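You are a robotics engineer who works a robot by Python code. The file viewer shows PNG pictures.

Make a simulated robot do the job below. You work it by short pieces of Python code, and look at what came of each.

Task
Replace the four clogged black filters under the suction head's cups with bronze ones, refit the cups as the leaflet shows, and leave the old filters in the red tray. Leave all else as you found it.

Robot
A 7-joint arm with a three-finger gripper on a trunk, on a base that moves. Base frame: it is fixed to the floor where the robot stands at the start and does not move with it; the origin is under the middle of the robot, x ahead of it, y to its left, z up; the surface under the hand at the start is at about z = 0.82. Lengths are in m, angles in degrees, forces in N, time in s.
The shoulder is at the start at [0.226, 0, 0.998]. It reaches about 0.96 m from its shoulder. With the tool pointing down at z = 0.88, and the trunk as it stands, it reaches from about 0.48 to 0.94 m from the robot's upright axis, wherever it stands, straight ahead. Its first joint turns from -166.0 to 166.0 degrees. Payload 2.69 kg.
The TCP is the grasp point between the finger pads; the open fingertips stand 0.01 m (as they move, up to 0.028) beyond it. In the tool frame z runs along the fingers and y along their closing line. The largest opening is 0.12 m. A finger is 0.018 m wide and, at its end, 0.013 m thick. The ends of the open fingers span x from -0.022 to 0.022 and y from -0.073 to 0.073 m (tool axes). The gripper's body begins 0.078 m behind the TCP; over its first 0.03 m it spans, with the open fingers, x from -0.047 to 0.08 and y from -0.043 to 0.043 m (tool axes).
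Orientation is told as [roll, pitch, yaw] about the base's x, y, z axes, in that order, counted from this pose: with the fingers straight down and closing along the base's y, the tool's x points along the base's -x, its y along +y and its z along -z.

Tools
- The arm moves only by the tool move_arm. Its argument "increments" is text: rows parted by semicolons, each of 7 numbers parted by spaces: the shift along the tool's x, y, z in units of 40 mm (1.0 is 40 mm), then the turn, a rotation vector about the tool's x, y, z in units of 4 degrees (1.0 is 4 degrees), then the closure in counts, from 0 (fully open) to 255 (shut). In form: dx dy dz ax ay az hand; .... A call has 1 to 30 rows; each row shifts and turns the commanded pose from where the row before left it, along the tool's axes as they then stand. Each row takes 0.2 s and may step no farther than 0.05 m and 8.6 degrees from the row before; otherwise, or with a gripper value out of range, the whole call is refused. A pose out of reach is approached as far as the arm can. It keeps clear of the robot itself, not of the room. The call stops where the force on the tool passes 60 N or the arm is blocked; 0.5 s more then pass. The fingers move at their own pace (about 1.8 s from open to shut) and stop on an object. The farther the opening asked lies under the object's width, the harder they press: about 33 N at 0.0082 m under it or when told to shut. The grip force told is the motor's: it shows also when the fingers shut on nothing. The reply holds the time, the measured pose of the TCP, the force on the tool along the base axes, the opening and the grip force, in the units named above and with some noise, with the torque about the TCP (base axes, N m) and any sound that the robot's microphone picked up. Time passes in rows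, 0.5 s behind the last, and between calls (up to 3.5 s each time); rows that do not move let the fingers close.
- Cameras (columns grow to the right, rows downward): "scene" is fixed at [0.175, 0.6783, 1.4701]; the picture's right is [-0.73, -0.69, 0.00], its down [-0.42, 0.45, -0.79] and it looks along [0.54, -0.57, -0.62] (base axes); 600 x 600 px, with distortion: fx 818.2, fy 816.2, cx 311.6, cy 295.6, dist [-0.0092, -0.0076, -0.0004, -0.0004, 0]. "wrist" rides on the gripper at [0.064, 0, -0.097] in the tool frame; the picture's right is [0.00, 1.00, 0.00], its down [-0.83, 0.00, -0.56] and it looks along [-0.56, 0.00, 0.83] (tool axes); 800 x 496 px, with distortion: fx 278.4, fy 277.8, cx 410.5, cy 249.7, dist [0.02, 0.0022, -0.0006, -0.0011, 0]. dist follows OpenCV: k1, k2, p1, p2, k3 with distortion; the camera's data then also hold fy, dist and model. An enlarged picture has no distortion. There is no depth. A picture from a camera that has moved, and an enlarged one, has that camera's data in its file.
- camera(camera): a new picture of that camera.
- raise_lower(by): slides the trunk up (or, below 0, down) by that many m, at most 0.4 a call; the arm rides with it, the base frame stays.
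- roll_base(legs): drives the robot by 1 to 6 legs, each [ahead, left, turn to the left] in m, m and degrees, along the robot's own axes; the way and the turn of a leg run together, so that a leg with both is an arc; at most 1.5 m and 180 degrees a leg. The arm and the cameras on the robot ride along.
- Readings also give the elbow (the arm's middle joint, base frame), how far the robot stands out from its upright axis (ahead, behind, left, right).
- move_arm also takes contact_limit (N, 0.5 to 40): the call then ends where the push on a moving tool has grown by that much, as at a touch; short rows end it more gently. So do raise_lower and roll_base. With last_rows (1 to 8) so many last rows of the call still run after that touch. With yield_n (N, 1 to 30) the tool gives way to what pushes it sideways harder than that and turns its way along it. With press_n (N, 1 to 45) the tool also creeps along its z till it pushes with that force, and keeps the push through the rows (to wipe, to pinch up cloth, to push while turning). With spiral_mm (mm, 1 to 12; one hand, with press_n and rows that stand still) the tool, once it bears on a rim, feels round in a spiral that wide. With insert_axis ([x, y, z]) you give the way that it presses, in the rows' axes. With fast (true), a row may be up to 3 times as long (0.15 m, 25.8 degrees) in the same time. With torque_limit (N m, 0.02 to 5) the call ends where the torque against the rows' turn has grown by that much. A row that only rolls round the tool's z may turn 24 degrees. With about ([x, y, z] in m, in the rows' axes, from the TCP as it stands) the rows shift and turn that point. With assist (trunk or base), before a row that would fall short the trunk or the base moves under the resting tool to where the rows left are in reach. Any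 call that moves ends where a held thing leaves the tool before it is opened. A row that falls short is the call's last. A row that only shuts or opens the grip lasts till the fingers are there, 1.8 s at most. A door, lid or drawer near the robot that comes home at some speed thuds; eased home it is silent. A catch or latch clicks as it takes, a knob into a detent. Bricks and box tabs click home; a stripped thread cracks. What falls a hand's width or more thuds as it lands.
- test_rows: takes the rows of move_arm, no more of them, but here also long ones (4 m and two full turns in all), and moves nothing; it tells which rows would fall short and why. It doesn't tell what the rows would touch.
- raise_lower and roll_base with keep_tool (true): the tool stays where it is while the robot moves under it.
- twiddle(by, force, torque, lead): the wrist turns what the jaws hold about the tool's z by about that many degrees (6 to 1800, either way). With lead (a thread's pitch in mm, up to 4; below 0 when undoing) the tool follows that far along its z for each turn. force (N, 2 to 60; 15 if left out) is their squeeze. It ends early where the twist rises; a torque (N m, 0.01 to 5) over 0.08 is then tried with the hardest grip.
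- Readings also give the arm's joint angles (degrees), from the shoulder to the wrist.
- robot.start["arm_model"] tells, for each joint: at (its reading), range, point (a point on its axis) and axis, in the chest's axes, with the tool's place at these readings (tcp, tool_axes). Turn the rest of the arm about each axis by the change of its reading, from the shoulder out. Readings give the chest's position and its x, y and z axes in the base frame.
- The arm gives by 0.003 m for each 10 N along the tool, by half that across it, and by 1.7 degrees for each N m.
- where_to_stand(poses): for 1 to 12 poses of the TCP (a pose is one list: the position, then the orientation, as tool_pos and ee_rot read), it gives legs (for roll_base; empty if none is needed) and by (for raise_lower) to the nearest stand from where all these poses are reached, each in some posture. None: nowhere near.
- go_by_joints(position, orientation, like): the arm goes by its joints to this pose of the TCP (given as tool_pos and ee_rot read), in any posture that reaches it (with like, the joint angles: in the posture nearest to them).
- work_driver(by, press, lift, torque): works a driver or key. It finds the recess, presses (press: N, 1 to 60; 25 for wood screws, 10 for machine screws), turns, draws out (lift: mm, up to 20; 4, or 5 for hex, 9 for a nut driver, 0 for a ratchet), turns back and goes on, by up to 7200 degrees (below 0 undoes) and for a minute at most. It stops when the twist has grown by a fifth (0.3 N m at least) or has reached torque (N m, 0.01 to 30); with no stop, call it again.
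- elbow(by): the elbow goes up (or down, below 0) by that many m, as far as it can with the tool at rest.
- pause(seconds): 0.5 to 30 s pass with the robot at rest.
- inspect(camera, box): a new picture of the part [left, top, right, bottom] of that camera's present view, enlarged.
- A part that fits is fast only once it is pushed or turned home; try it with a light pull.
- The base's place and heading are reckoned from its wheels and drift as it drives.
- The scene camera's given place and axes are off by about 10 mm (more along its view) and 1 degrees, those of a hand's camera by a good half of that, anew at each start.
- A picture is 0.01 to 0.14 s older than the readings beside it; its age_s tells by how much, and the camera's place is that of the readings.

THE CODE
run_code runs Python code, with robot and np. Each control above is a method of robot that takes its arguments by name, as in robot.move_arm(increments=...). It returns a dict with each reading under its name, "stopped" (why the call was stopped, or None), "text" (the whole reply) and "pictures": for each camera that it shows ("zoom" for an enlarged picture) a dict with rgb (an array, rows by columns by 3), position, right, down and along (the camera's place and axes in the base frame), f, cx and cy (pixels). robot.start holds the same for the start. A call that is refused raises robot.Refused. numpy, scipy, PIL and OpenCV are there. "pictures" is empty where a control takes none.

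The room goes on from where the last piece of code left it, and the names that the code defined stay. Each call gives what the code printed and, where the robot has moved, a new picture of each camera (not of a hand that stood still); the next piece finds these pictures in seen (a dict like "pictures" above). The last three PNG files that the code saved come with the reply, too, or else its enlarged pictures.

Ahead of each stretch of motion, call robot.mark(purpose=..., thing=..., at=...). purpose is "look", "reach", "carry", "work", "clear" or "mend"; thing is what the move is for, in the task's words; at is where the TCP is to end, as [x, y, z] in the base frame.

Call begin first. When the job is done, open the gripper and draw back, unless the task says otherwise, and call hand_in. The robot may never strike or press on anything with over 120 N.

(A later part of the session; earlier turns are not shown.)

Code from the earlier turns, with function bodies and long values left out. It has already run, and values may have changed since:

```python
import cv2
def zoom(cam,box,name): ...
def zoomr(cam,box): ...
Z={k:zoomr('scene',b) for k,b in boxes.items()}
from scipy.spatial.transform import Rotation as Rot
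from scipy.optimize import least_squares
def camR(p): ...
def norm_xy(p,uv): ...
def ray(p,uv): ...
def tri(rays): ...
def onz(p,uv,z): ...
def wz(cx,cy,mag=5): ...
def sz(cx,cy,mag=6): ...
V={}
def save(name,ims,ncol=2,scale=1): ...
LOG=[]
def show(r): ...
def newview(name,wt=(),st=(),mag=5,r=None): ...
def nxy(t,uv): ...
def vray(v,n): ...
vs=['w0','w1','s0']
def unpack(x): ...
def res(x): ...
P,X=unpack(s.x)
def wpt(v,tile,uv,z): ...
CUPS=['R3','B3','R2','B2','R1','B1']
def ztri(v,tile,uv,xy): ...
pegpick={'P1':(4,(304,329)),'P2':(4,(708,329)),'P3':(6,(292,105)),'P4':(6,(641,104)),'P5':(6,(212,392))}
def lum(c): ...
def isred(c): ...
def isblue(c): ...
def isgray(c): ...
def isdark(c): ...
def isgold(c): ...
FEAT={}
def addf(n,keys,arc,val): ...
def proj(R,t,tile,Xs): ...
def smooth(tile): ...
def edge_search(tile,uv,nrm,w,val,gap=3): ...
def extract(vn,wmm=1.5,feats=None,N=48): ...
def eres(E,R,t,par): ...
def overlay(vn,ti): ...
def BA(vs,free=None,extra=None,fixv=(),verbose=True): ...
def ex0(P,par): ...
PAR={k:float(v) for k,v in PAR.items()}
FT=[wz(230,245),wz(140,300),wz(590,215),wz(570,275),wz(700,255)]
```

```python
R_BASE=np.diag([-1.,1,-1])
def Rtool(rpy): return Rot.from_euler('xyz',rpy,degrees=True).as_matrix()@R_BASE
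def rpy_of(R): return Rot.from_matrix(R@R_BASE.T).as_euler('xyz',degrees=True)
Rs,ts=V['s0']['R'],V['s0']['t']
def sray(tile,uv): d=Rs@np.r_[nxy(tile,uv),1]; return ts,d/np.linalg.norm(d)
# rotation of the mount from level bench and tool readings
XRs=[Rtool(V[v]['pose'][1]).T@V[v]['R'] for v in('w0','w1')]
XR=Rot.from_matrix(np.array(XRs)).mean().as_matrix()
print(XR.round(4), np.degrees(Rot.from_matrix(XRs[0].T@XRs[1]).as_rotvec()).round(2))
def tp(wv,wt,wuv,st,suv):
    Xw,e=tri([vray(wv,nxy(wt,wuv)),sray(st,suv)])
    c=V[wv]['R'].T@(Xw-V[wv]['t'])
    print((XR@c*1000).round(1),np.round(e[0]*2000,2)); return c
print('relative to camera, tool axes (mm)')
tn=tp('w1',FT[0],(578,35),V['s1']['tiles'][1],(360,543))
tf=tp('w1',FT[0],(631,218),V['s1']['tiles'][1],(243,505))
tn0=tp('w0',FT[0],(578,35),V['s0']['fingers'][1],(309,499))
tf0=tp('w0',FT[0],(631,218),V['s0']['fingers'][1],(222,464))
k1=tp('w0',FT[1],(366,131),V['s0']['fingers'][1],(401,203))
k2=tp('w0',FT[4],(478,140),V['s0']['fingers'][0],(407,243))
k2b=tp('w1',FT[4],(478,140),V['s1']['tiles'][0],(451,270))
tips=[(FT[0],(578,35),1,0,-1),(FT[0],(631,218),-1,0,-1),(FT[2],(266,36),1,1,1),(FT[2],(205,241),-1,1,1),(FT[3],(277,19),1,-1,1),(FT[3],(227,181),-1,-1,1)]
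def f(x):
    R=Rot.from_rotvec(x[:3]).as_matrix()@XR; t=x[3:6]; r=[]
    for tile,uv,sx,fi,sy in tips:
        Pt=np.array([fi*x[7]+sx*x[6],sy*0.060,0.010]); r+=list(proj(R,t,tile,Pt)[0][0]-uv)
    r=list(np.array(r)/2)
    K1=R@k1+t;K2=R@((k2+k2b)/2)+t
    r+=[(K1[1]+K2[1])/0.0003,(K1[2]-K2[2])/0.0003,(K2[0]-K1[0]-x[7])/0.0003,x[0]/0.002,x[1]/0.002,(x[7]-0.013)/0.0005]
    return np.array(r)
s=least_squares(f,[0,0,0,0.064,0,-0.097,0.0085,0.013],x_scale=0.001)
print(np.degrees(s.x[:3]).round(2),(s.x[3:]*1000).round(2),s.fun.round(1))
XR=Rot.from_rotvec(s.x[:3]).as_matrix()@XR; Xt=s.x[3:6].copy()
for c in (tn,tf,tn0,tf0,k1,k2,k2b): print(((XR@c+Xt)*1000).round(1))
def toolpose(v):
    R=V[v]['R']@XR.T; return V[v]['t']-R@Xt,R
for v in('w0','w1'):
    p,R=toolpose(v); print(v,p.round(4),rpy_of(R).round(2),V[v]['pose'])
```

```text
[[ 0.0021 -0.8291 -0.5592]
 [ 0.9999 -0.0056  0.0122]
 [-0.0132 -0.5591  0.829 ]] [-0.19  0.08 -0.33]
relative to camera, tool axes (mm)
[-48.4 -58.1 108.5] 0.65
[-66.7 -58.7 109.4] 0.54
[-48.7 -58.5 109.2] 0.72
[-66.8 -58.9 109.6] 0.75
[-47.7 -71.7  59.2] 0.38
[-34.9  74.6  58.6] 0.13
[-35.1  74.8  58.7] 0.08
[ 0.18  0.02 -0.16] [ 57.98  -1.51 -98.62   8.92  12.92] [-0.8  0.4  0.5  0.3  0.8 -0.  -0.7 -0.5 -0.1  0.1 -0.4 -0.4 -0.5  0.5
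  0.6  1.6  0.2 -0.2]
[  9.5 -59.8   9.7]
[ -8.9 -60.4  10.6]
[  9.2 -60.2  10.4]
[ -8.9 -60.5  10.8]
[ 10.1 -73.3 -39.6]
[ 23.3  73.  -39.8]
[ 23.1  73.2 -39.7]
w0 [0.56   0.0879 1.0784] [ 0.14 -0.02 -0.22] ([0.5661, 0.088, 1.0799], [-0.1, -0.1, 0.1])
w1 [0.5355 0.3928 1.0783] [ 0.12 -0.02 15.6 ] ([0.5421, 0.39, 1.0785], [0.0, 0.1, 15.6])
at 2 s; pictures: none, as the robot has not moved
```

```python
YAW=float(np.degrees(np.arctan2(PAR['cR3y']-PAR['cR2y'],PAR['cR3x']-PAR['cR2x']))-90); print('yaw',YAW)
ST={}
ST['p'],ST['R']=toolpose('w1'); ST['hand']=0
OFF=np.array([0.0063,-0.002,0.001])  # robot frame minus map frame
def dense(pts,rad):
    pts=[np.array(p,float) for p in pts]; out=[pts[0]]
    for i in range(1,len(pts)-1):
        a,b,c=pts[i-1],pts[i],pts[i+1]; r=rad[i-1] if hasattr(rad,'__len__') else rad
        la,lc=np.linalg.norm(a-b),np.linalg.norm(c-b)
        p1=b+(a-b)/la*min(r,la*(0.5 if i>1 else 1));p2=b+(c-b)/lc*min(r,lc*(0.5 if i<len(pts)-2 else 1))
        for t in np.linspace(0,1,20): out.append((1-t)**2*p1+2*t*(1-t)*b+t*t*p2)
    out.append(pts[-1]); return np.array(out)
def plan(wps,R1=None,hand=None,rad=0.03,vmax=0.2,acc=0.35,hspan=(0,0),rspan=(0,1),nmin=1,p0=None,R0=None):
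    p0=ST['p'] if p0 is None else p0; R0=ST['R'] if R0 is None else R0
    R1=R0 if R1 is None else R1
    D=dense([p0]+list(wps),rad); sl=np.r_[0,np.cumsum(np.linalg.norm(np.diff(D,axis=0),axis=1))]; L=sl[-1]
    rv=Rot.from_matrix(R0.T@R1).as_rotvec()
    v=min(vmax,np.sqrt(max(L,1e-9)*acc)); T=L/v+v/acc
    n=max(nmin,int(np.ceil(T/0.2-0.2)),int(np.ceil(np.degrees(np.linalg.norm(rv))/5/(rspan[1]-rspan[0]))))
    ta=v/acc; poses=[]
    for k in range(1,n+1):
        t=T*k/n
        s=0.5*acc*t*t if t<ta else (L-0.5*acc*(T-t)**2 if t>T-ta else 0.5*acc*ta*ta+v*(t-ta))
        p=np.array([np.interp(s,sl,D[:,j]) for j in range(3)]); u=s/L if L>1e-6 else k/n
        ur=np.clip((u-rspan[0])/(rspan[1]-rspan[0]),0,1)
        h=ST['hand'] if hand is None or u<hspan[0] else hand
        poses.append((p,R0@Rot.from_rotvec(rv*ur).as_matrix(),h))
    return poses
def rows(poses):
    p,R=ST['p'],ST['R'];out=[]
    for q,Q,h in poses:
        d=R.T@(q-p)/0.04; a=np.degrees(Rot.from_matrix(R.T@Q).as_rotvec())/4
        out.append(' '.join(f'{x:.5f}' for x in np.r_[d,a])+f' {int(round(h))}'); p,R=q,Q
    return '; '.join(out)
def brief(r):
    LOG.append(r)
    keep=[l for l in r['text'].split('\n') if not l.startswith(('elbow','chest','stands','robot x','trunk'))]
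    print(' | '.join(keep),'| trunk',r.get('trunk travel left (down, up)'))
def run(poses,**kw):
    r=robot.move_arm(increments=rows(poses),**kw); brief(r)
    ST['hand']=poses[-1][2]
    if r['stopped'] or kw: ST['p']=np.array(r['tool_pos'])-OFF; ST['R']=poses[-1][1]
    else: ST['p'],ST['R']=poses[-1][:2]
    return r
def test(poses): print(robot.test_rows(increments=rows(poses))['text'])
def mark(pu,th,p): robot.mark(purpose=pu,thing=th,at=[round(float(x),4) for x in np.array(p)+OFF])
RD=Rtool([0,0,YAW])
def xy(k,z): return np.array([PAR[k+'x'],PAR[k+'y'],z])
ps=plan([xy('R3',0.99)],RD,hand=135,nmin=5)
print(len(ps)); test(ps)
mark('reach','red cup over a clogged filter',xy('R3',0.956))
r=run(ps)
```

```text
yaw 15.957786283083365
5
every row is in reach
t: 3.6 | tool_pos: [0.5606, 0.3849, 0.991] | ee_rot: [-0.2, 0.0, 15.9] | ft_force: [0.5, 0.1, 0.0] | ft_torque: [0.05, -0.03, -0.04] | width: 0.0565 | grasp_force: 0.0 | joint angles: [52.3, 108.7, -63.3, 118.0, -60.3, 103.2, -106.8] | joints allow a turn about the tool's z of: [280.0, -70.0] | trunk [-0.575, 0.038]
at 4 s; pictures: scene, wrist
```

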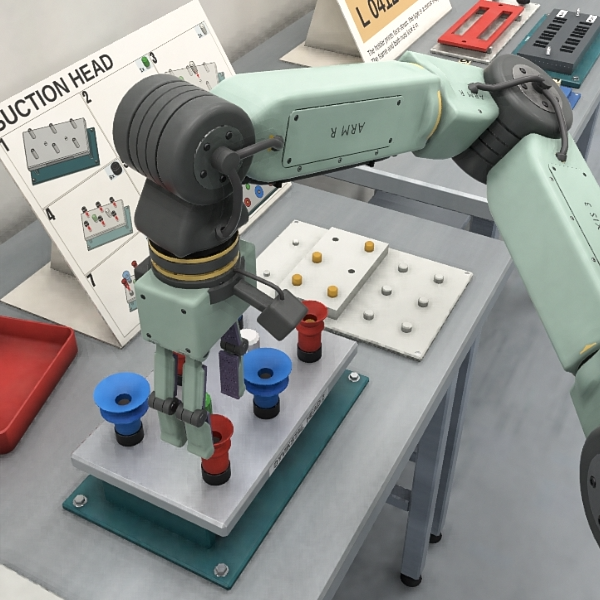

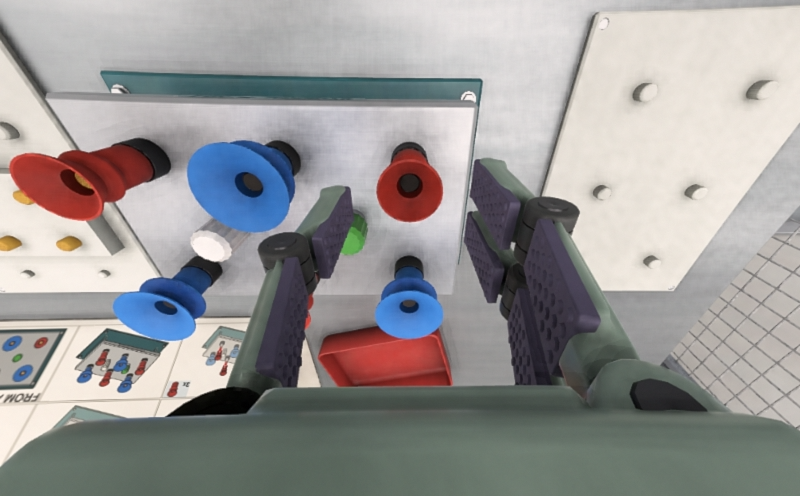

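```python
def projfull(R,t,full,Xs):
    c=(np.atleast_2d(Xs)-t)@R
    K=np.array([[full['f'],0,full['cx']],[0,full['fy'],full['cy']],[0,0,1]])
    return cv2.projectPoints(c,np.zeros(3),np.zeros(3),K,np.array(full['dist']))[0].reshape(-1,2),c[:,2]
ACTIVE=set(FEAT)
cnt=[2]
def locate(mag=4,maxt=6,wm=(3,1.5,0.7),verbose=True,extra_tiles=()):
    n='w%d'%cnt[0];cnt[0]+=1
    full=robot.camera(camera='wrist')['pictures']['wrist']; r=LOG[-1]
    R=ST['R']@XR; t=ST['p']+ST['R']@Xt
    fs=[f for f in FEAT if f in ACTIVE]
    C=np.array([[PAR[k] for k in FEAT[f]['keys'][:3]] for f in fs]); uv,d=projfull(R,t,full,C)
    vis=(d>0.03)&(uv[:,0]>5)&(uv[:,0]<795)&(uv[:,1]>5)&(uv[:,1]<385)
    cn=(C-t)@R; vis&=np.hypot(cn[:,0],cn[:,1])/np.maximum(cn[:,2],1e-6)<1.8
    left=uv[vis];tiles=[wz(*e) for e in extra_tiles];w,h=800/mag,496/mag
    while len(left) and len(tiles)<maxt+len(extra_tiles):
        best=max(((cx,cy) for cx in np.arange(w/2,801-w/2,10) for cy in np.arange(h/2,400,10)),key=lambda c:(((abs(left[:,0]-c[0])<w/2-18)&(abs(left[:,1]-c[1])<h/2-18))*(1-0.2*np.hypot(left[:,0]-c[0],left[:,1]-c[1])/w)).sum())
        m=(abs(left[:,0]-best[0])<w/2-18)&(abs(left[:,1]-best[1])<h/2-18)
        if not m.any(): break
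        tiles.append(wz(best[0],best[1],mag)); left=left[~m]
    V[n]=dict(cam='wrist',full=full,tiles=tiles,pose=(r['tool_pos'],r['ee_rot']),width=r['width'],R=R,t=t,R0=R.copy(),t0=t.copy(),cmd=(ST['p'].copy(),ST['R'].copy()),fs=fs)
    for w_ in wm:
        extract(n,w_,fs); BA([n],free=[],verbose=False)
    v=V[n]; v['E']=[E for E in v['E'] if np.median(abs(eres(E,v['R'],v['t'],PAR)))<1.0]
    BA([n],free=[],verbose=verbose)
    p,Rt=toolpose(n)
    print(n,'tool',p.round(4),rpy_of(Rt).round(2),'minus cmd mm',((p-ST['p'])*1000).round(2),'reading minus map',((np.array(r['tool_pos'])-p)*1000).round(1))
    return n
n=locate(maxt=8)
V[n]['fingers']=[wz(310,235),wz(515,215)]
save('z1.png',V[n]['fingers']+[overlay(n,0),overlay(n,1)])
```

```text
w2 holeR3:31/0.08 rimR3:35/0.10 colR3:45/0.14 holeB3:32/0.09 rimB3:48/0.17 colB3:48/0.13 holeR2:33/0.10 rimR2:42/0.14 colR2:48/0.08 holeB2:34/0.08 rimB2:10/0.24 colB2:48/0.11 holeB1:37/0.06 rimB1:48/0.22 colB1:28/0.07 P1:48/0.10 P2:48/0.15 P3:48/0.12 P4:48/0.09 Q6:48/0.11 F3:37/0.07 F4:48/0.09
w2 tool [0.5537 0.3874 0.9895] [-8.000e-02  1.000e-02  1.604e+01] minus cmd mm [-0.53  0.13 -0.48] reading minus map [ 6.9 -2.5  1.5]
at 4 s; pictures: z1.png
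```

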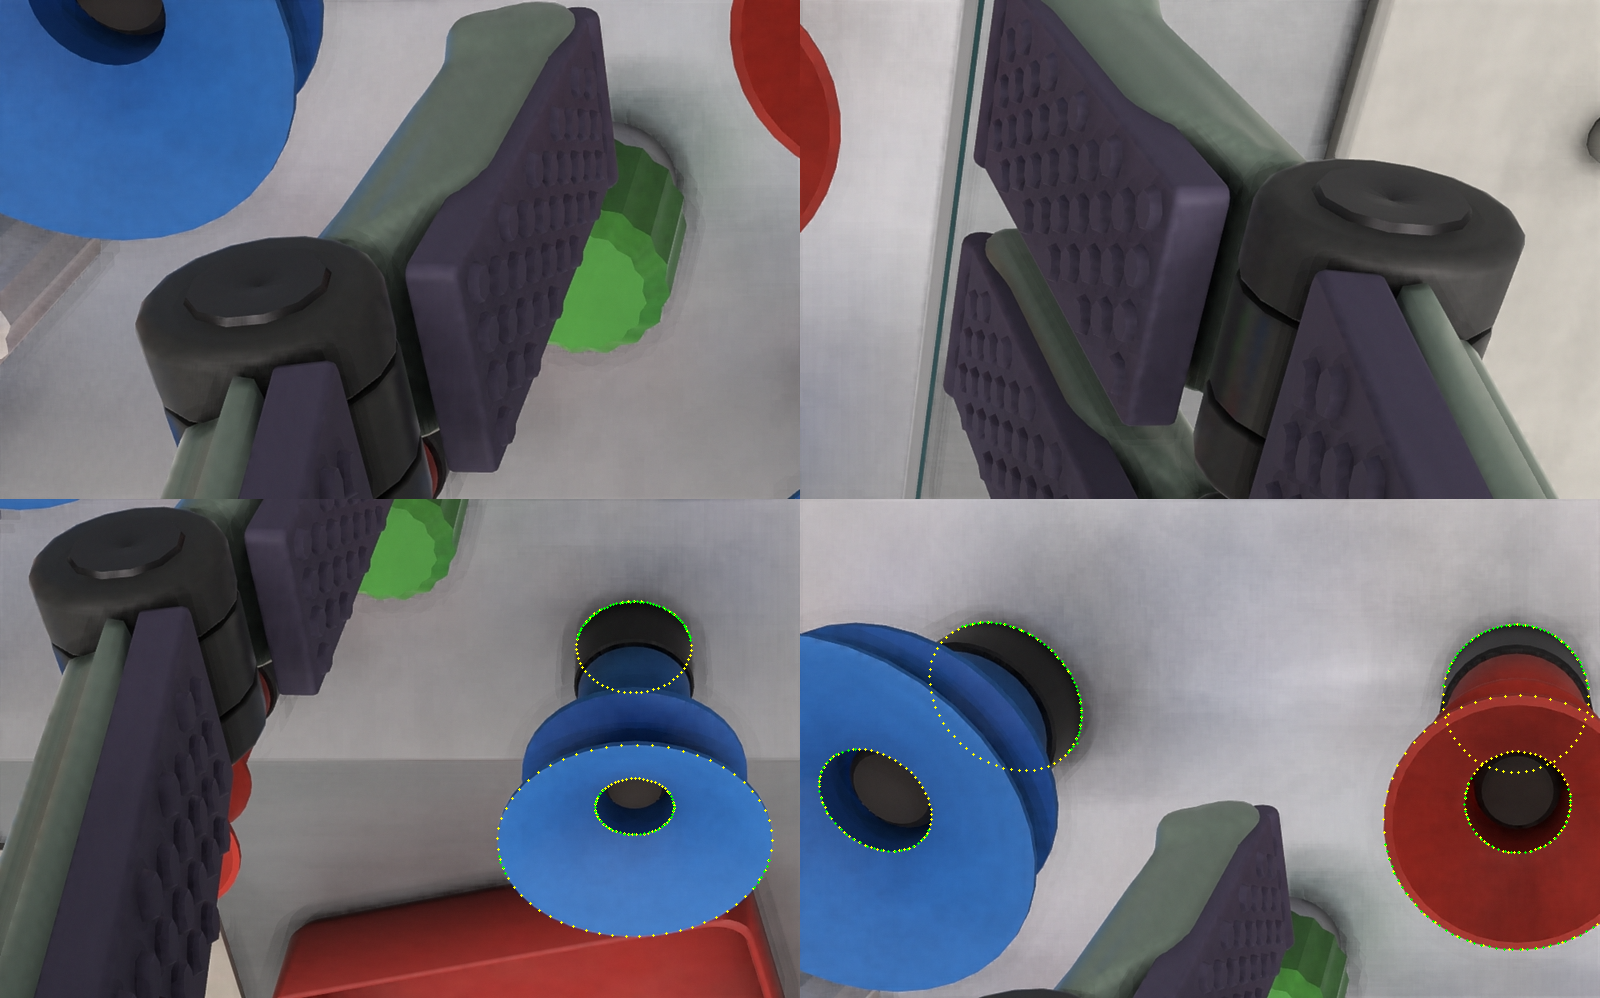

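```python
V['w2']['R0']=V['w2']['R'].copy();V['w2']['t0']=V['w2']['t'].copy()
for v in vs: V[v]['R0']=V[v]['R'].copy();V[v]['t0']=V[v]['t'].copy()
vs=['w0','w1','s0','w2']
s=BA(vs,extra=ex0,verbose=False); PAR={k:float(v) for k,v in PAR.items()}
print({k:round(v,4) for k,v in PAR.items() if k[0] in 'zrP'})
def tool_on_x(tile,uv,x):
    d=XR@np.r_[nxy(tile,uv),1]; return Xt+d*(x-Xt[0])/d[0]
print(tool_on_x(V['w2']['fingers'][0],(258,281),0.0101)*1000,tool_on_x(V['w2']['fingers'][1],(592,195),0.0232)*1000)
print(tool_on_x(V['w2']['fingers'][0],(596,11),0.0089)*1000,tool_on_x(V['w2']['fingers'][0],(616,176),-0.0089)*1000)
for v in('w1','w2'): p,R=toolpose(v);print(p.round(4),rpy_of(R).round(2))
print(xy('R3',0))
# heights: collar top, cup bottom, filter top, peg top, green top
def zedge(v,tile,uv,k,r,far=False):
    o,d=vray(v,nxy(V[v]['tiles'][tile],uv)); c=np.array([PAR[k+'x'],PAR[k+'y']]); 
    a=d[:2]@d[:2];b=2*d[:2]@(o[:2]-c);cc=(o[:2]-c)@(o[:2]-c)-r*r
    s=(-b+(1 if far else -1)*np.sqrt(b*b-4*a*cc))/(2*a); return (o+d*s)[2]
print('collar top edge',zedge('s0',4,(308,447),'B3',0.013),'cup bottom',zedge('s0',4,(308,438),'B3',0.012),'filter top',zedge('s0',4,(303,228),'B3',0.0055,True))
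print('peg top',ztri('s0',7,(339,477),xy('Q3',0)[:2]),'filter top block',ztri('s0',6,(345,437),xy('F2',0)[:2]),'P top',ztri('w1',4,(318,327),xy('P1',0)[:2]))
print('green',tri([vray('w1',nxy(V['w1']['tiles'][3],(394,66))),sray(Z['R1'],(403,553))]))
```

```text
{'zhR': 0.9366, 'zhB': 0.9366, 'rh': 0.0075, 'zrR': 0.9466, 'zrB': 0.9466, 'rrR': 0.0179, 'rrB': 0.0249, 'zpl': 0.8873, 'rcol': 0.0129, 'zblk': 0.8413, 'rblk': 0.0045, 'zbrd': 0.8254, 'zbrd2': 0.8253, 'rpeg': 0.0064, 'rpeg2': 0.0064, 'rfil': 0.0064, 'P1x': 0.4666, 'P1y': 0.5599, 'P2x': 0.4419, 'P2y': 0.6464, 'P3x': 0.5484, 'P3y': 0.5832, 'P4x': 0.5236, 'P4y': 0.6697, 'P5x': 0.63, 'P5y': 0.6065}
[ 10.1        -41.60152544 -22.3042362 ] [ 23.2         41.72574476 -22.63621099]
[  8.9        -28.59886064  27.09672599] [ -8.9        -28.78588243  27.88470462]
[0.5356 0.3929 1.0785] [ 0.12 -0.02 15.59]
[0.5538 0.3875 0.9897] [-0.08  0.   16.02]
[0.5543786  0.38738056 0.        ]
collar top edge 0.9011291505823869 cup bottom 0.9021353483388503 filter top 0.9315007916534644
peg top 0.8328752518230087 filter top block 0.851885458425565 P top 0.8338148078409642
green (array([0.61088634, 0.35783157, 0.92338861]), [np.float64(0.00022676134669384366), np.float64(0.00022676134669345153)])
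at 4 s; pictures: none, as the robot has not moved
```

```python
def counts(w_mm): return int(round(255*(1-w_mm/120)))
def sync(n): ST['p'],ST['R']=toolpose(n)
ZG=0.9555
sync('w2')
ps=plan([xy('R3',ZG)],RD,vmax=0.08,acc=0.2,nmin=4)
ps+= [(ps[-1][0],ps[-1][1],ST['hand']),(ps[-1][0],ps[-1][1],counts(28))]
r=run(ps)
n=locate(maxt=5,extra_tiles=[(410,230,4)])
save('z1.png',[overlay(n,0),sz(215,440)])
```

```text
t: 5.8 | tool_pos: [0.5612, 0.384, 0.9566] | ee_rot: [-0.3, 0.0, 15.8] | ft_force: [2.7, -3.0, -0.1] | mean force: [0.57, -1.61, -0.14] | ft_torque: [0.04, -0.03, 0.04] | width: 0.0335 | grasp_force: 19.2 | joint angles: [52.9, 106.7, -67.0, 121.4, -63.5, 100.1, -106.2] | joints allow a turn about the tool's z of: [280.0, -70.0] | trunk [-0.575, 0.038]
w3 holeR3:32/0.17 rimR3:35/0.19 colR3:47/0.20 holeB3:32/0.11 rimB3:31/0.19 colB3:29/0.11 colR2:48/0.15 holeB2:36/0.09 colB2:48/0.09 colR1:16/0.16 holeB1:33/0.06 rimB1:44/0.08 colB1:14/0.10 P3:48/0.14 P4:48/0.13 P5:48/0.07
w3 tool [0.5544 0.3868 0.9554] [-0.19 -0.04 15.93] minus cmd mm [ 0.02 -0.62 -0.05] reading minus map [ 6.8 -2.8  1.2]
at 6 s; pictures: scene, wrist, z1.png
```

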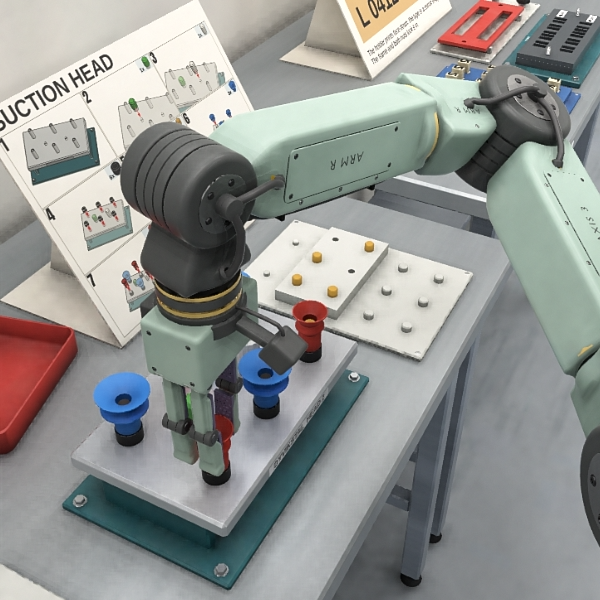

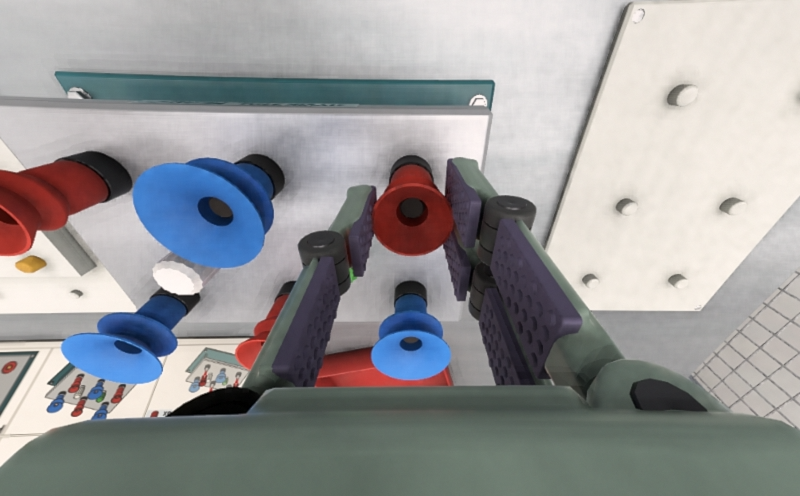

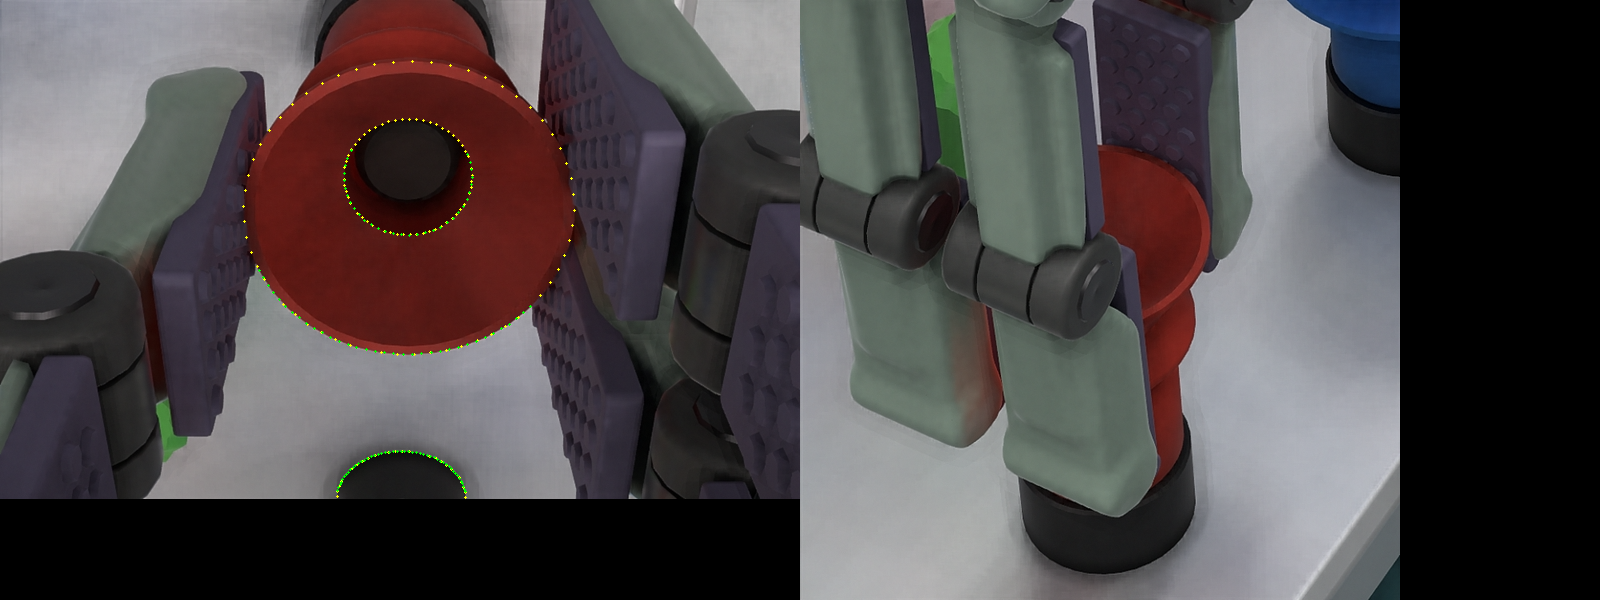

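```python
mark('work','red cup: pull off its stem',xy('R3',ZG+0.042))
sync('w3'); p0=ST['p'].copy()
ST['hand']=counts(24)
ps=plan([p0+[0,0,0.042]],ST['R'],vmax=0.025,acc=0.06)
r=run(ps,contact_limit=35)
save('z1.png',[wz(410,205,3.5),sz(215,430)])
```

```text
t: 8.4 | tool_pos: [0.5622, 0.3851, 0.9994] | ee_rot: [0.2, 0.3, 15.9] | ft_force: [-0.7, -0.2, -0.4] | ft_torque: [0.01, 0.03, 0.0] | width: 0.0335 | grasp_force: 32.5 | joint angles: [52.2, 109.3, -62.7, 116.8, -59.5, 103.6, -107.2] | joints allow a turn about the tool's z of: [280.0, -70.0] | heard: pop | trunk [-0.575, 0.038]
at 8 s; pictures: scene, wrist, z1.png
```

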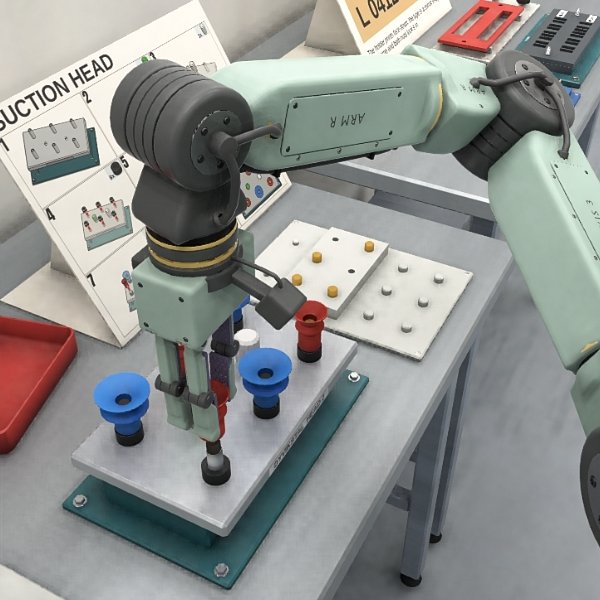

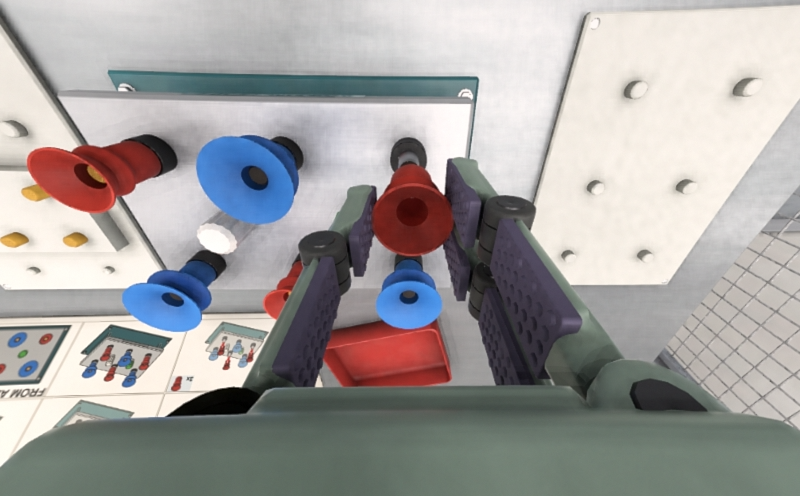

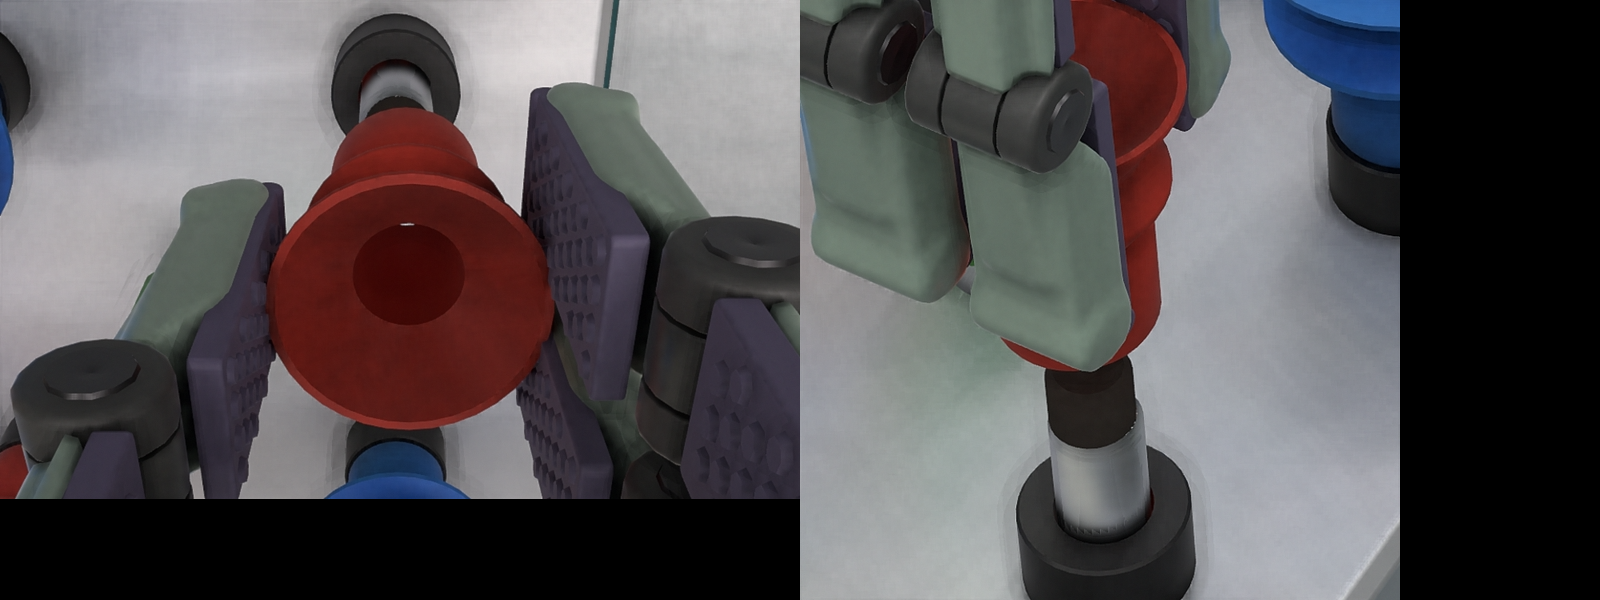

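```python
print('disc z blue',zedge('s0',4,(304,370),'B3',0.022),' red',zedge('s0',5,(305,349),'R3',0.0155))
PAR.update(zdB=0.929,rdB=0.022,zdR=0.929,rdR=0.016,zbot=0.9016,rbot=0.012)
PAR['zdB']=zedge('s0',4,(304,370),'B3',0.022);PAR['zdR']=zedge('s0',5,(305,349),'R3',0.016)
tmp=[]
for k in CUPS:
    c=k[0]; f=isred if c=='R' else isblue
    addf('disc'+k,(k+'x',k+'y','zd'+c,'rd'+c),('near',88),lambda i,o,f=f:f(i)&(isgray(o)|isdark(o)))
    addf('bot'+k,(k+'x',k+'y','zbot','rbot'),('near',75),lambda i,o,f=f:f(i)&(~f(o)))
    tmp+=['disc'+k,'bot'+k]
keepE={v:V[v]['E'] for v in vs+['w3']}
for wmm in (1.5,0.8,0.5):
    for v in vs+['w3']: extract(v,wmm,tmp,N=90)
    BA(vs+['w3'],free=['zdB','rdB','zdR','rdR','zbot','rbot'],fixv=vs+['w3'],verbose=wmm<0.6)
print({k:round(float(PAR[k]),5) for k in ['zdB','rdB','zdR','rdR','zbot','rbot']})
save('z1.png',[overlay('s0',4),overlay('s0',5),overlay('w1',1),overlay('w1',2)])
for v in keepE: V[v]['E']=keepE[v]
```

```text
disc z blue 0.9277261184491963  red 0.9274203806447314
w0 discR3:34/0.14 botR3:90/0.31 discB3:59/0.15 botB3:90/0.15 discR2:43/0.11 botR2:90/0.31 botB2:20/0.19 discB1:29/0.12 botB1:70/0.07
w1 discR3:19/1.39 botR3:85/0.48 discB3:75/0.21 botB3:37/0.40 discR2:41/0.13 botR2:88/0.25 discB2:60/0.13 botB2:87/0.16 discR1:41/0.14 botR1:90/0.20
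s0 discR3:39/0.11 botR3:90/0.41 discB3:59/0.13 botB3:90/0.26 discR2:39/0.09 botR2:90/0.22 discB2:59/0.14 botB2:90/0.19 discR1:39/0.08 botR1:90/0.25 discB1:58/0.10 botB1:90/0.22
w2 discR3:16/0.56 botR3:87/0.49 discB3:60/0.20 botB3:73/0.35 discR2:41/0.13 botR2:89/0.23 discB2:61/0.11 botB2:90/0.14 discR1:21/0.06 botR1:20/0.17 discB1:60/0.18 botB1:90/0.32
w3 discR3:32/0.25 botR3:80/0.30 discB3:63/0.26 botB3:90/0.44 botR2:74/0.62 discB2:45/0.10 botB2:90/0.17 discR1:21/0.16 botR1:28/0.25 discB1:60/0.17 botB1:90/0.51
{'zdB': 0.92762, 'rdB': 0.02193, 'zdR': 0.9276, 'rdR': 0.01493, 'zbot': 0.90204, 'rbot': 0.0118}
at 8 s; pictures: z1.png
```

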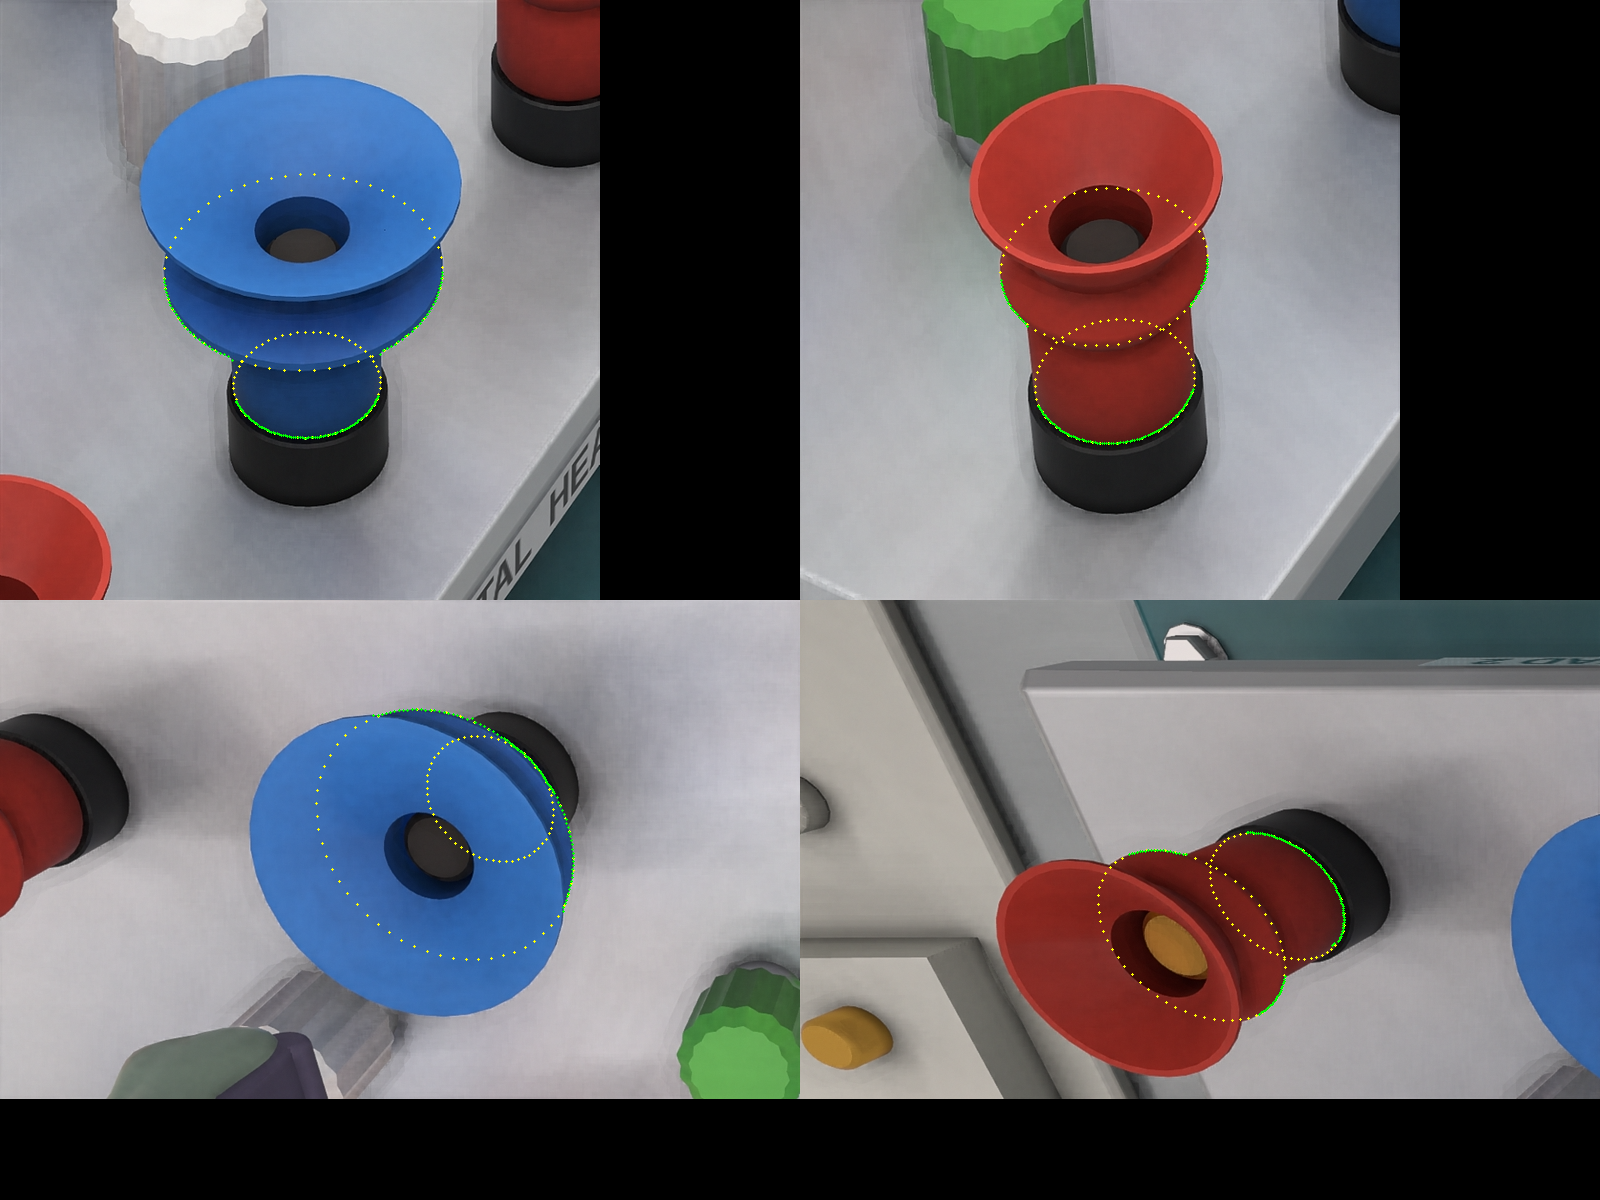

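```python
for k in tmp: FEAT.pop(k,None)
def cupmodel(c):
    f=isred if c=='R' else isblue
    return [(0.0,PAR['rr'+c],('far',88),lambda i,o:f(i)&~f(o)),
            (0.0100,PAR['rh'],('far',130),lambda i,o:f(o)&f(i)&(lum(i)<0.9*lum(o))),
            (0.0190,PAR['rd'+c],('near',75),lambda i,o:f(i)&~f(o)),
            (0.04456,0.0118,('near',70),lambda i,o:f(i)&~f(o))]
def basis(a):
    u=np.cross(a,[0,1,0]);u/=np.linalg.norm(u);return u,np.cross(a,u)
def fitobj(model,cams,o,a,wms=(1.5,0.8,0.4),tiltsig=0.05,possig=(0.01,0.01,0.01),N=72,verbose=True):
    o=np.array(o,float);a=np.array(a,float);o0=o.copy();a0=a.copy()
    for wmm in wms:
        Es=[];u,w=basis(a)
        for ci,(R,t,tile) in enumerate(cams):
            for mi,(dep,r,arc,val) in enumerate(model):
                c=o+a*dep; th0=np.arctan2((t-c)@w,(t-c)@u)+(np.pi if arc[0]=='far' else 0)
                th=th0+np.radians(np.linspace(-arc[1],arc[1],N))
                P3=lambda th,r:c+r*(np.outer(np.cos(th),u)+np.outer(np.sin(th),w))
                uv,d=proj(R,t,tile,P3(th,r));u2,_=proj(R,t,tile,P3(th+.01,r));u3,_=proj(R,t,tile,P3(th,r*1.01))
                tg=u2-uv;nr=np.c_[tg[:,1],-tg[:,0]];nr/=np.linalg.norm(nr,axis=1)[:,None];nr*=np.sign(((u3-uv)*nr).sum(1))[:,None]
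                e,ok=edge_search(tile,uv,nr,max(2,round(wmm*1e-3*tile['f']/d.mean())),val)
                if ok.sum()>=6: Es.append((ci,mi,th[ok],e[ok],nr[ok]))
        def un(x):
            Q=Rot.from_rotvec(x[3]*u+x[4]*w).as_matrix(); return o+x[:3],Q@a,Q@u,Q@w
        def rs(x):
            oo,aa,uu,ww=un(x);out=[]
            for ci,mi,th,e,nr in Es:
                dep,r=model[mi][:2]
                uv,_=proj(*cams[ci],oo+aa*dep+r*(np.outer(np.cos(th),uu)+np.outer(np.sin(th),ww))); out.append(((e-uv)*nr).sum(1))
            return out
        def f(x):
            oo,aa,_,_=un(x)
            return np.concatenate([np.sign(q)*np.sqrt(2*np.log1p(q*q)) for q in rs(x)]+[(oo-o0)/np.array(possig),(aa-a0)/tiltsig])
        s=least_squares(f,np.zeros(5),x_scale=[1e-3]*3+[0.03]*2); rr=rs(s.x); o,a=un(s.x)[:2]
    if verbose: print(' '.join(f'c{E[0]}m{E[1]}:{len(q)}/{np.median(abs(q)):.2f}' for E,q in zip(Es,rr)))
    ims=[];u,w=basis(a);th=np.linspace(0,2*np.pi,70)
    for ci,(R,t,tile) in enumerate(cams):
        im=tile['rgb'].copy()
        for dep,r,_,_ in model:
            for p in proj(R,t,tile,o+a*dep+r*(np.outer(np.cos(th),u)+np.outer(np.sin(th),w)))[0]: cv2.circle(im,(int(round(p[0])),int(round(p[1]))),1,(255,255,0),-1)
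        for E in Es:
            if E[0]==ci:
                for p in E[3]: cv2.circle(im,(int(round(p[0])),int(round(p[1]))),1,(0,255,0),-1)
        ims.append(im)
    return o,a,ims
HELD={}
def inhand_cup(c,o=(0,0.0005,0.009)):
    tile=wz(410,205,3.5 if c=='R' else 3)
    o,a,ims=fitobj(cupmodel(c),[(XR,Xt,tile)],o,[0,0,1.],wms=(2.5,1.2,0.5))
    HELD.update(o=o,a=a,tip=o+a*0.045)
    print('rim',(o*1000).round(2),'tilt deg',np.degrees(a[:2]).round(2),'bottom',(HELD['tip']*1000).round(2)); return ims[0]
def cup_off(k):
    for f in ('hole','rim'): ACTIVE.discard(f+k)
cup_off('R3')
im=inhand_cup('R')
n=locate(maxt=6)
save('z1.png',[im])
```

```text
c0m0:72/0.27 c0m1:72/0.07 c0m2:31/0.27 c0m3:72/0.26
rim [-0.13  0.72  8.85] tilt deg [ 0.35 -0.14] bottom [ 0.15  0.61 53.85]
w4 colR3:41/0.10 holeB3:32/0.09 rimB3:19/0.12 colB3:48/0.15 holeR2:36/0.07 rimR2:41/0.12 colR2:48/0.06 holeB2:32/0.08 rimB2:15/0.30 colB2:12/0.08 holeR1:13/0.05 rimR1:19/0.19 holeB1:37/0.07 rimB1:48/0.13 colB1:46/0.13 P1:48/0.12 P2:48/0.11 P3:48/0.10 P4:48/0.12 P5:48/0.13 Q6:24/0.13 F3:48/0.06 F4:48/0.07
w4 tool [0.5551 0.3879 0.9989] [ 0.25  0.17 15.92] minus cmd mm [-0.84  0.76  0.46] reading minus map [ 7.1 -2.8  0.5]
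at 8 s; pictures: z1.png
```

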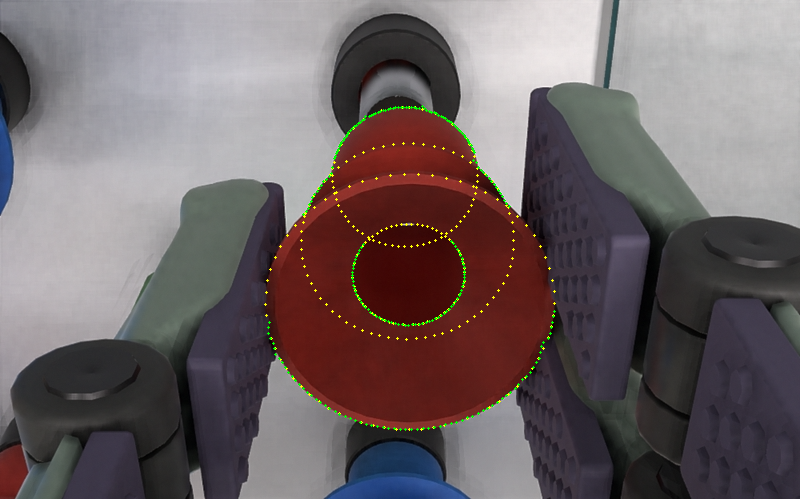

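```python
def tcp_for(tip,R=None):
    R=RD if R is None else R
    return np.array(tip)-R@HELD['tip']
sync('w4')
tgt=tcp_for(xy('P2',0.840))
ps=plan([np.r_[tgt[:2],0.99],tgt],RD,rad=0.08,vmax=0.2,acc=0.3)
print(len(ps)); test(ps)
mark('carry','red cup to a parking peg',tcp_for(xy('P2',0.8255)))
r=run(ps)
n=locate(maxt=6)
im=inhand_cup('R')
def tipworld(n):
    p,R=toolpose(n); return p+R@HELD['tip'],R@HELD['a']
t_,a_=tipworld(n); print('tip-peg mm',((t_-xy('P2',0.8333))*1000).round(2),np.degrees(a_[:2]).round(2))
save('z1.png',[im,overlay(n,0)])
```

```text
12
every row is in reach
t: 11.3 | tool_pos: [0.4488, 0.6414, 0.8918] | ee_rot: [-0.1, 0.0, 15.8] | ft_force: [-0.4, 0.1, -0.5] | ft_torque: [-0.01, -0.01, 0.0] | width: 0.0335 | grasp_force: 32.4 | joint angles: [6.7, 107.7, -84.1, 104.9, -71.4, 91.1, -81.0] | joints allow a turn about the tool's z of: [260.0, -90.0] | trunk [-0.575, 0.038]
w5 P1:48/0.19 P3:19/0.77 P4:48/0.22
w5 tool [0.4418 0.6488 0.8913] [-2.45 -0.21 14.83] minus cmd mm [-0.36  2.96 -2.55] reading minus map [ 7.  -7.4  0.5]
c0m0:72/0.22 c0m1:67/0.12 c0m2:30/0.12 c0m3:71/0.31
rim [-0.15  0.72  8.89] tilt deg [ 0.29 -0.11] bottom [ 0.08  0.63 53.89]
tip-peg mm [0.49 0.82 4.14] [ 0.58 -2.5 ]
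at 11 s; pictures: scene, wrist, z1.png
```

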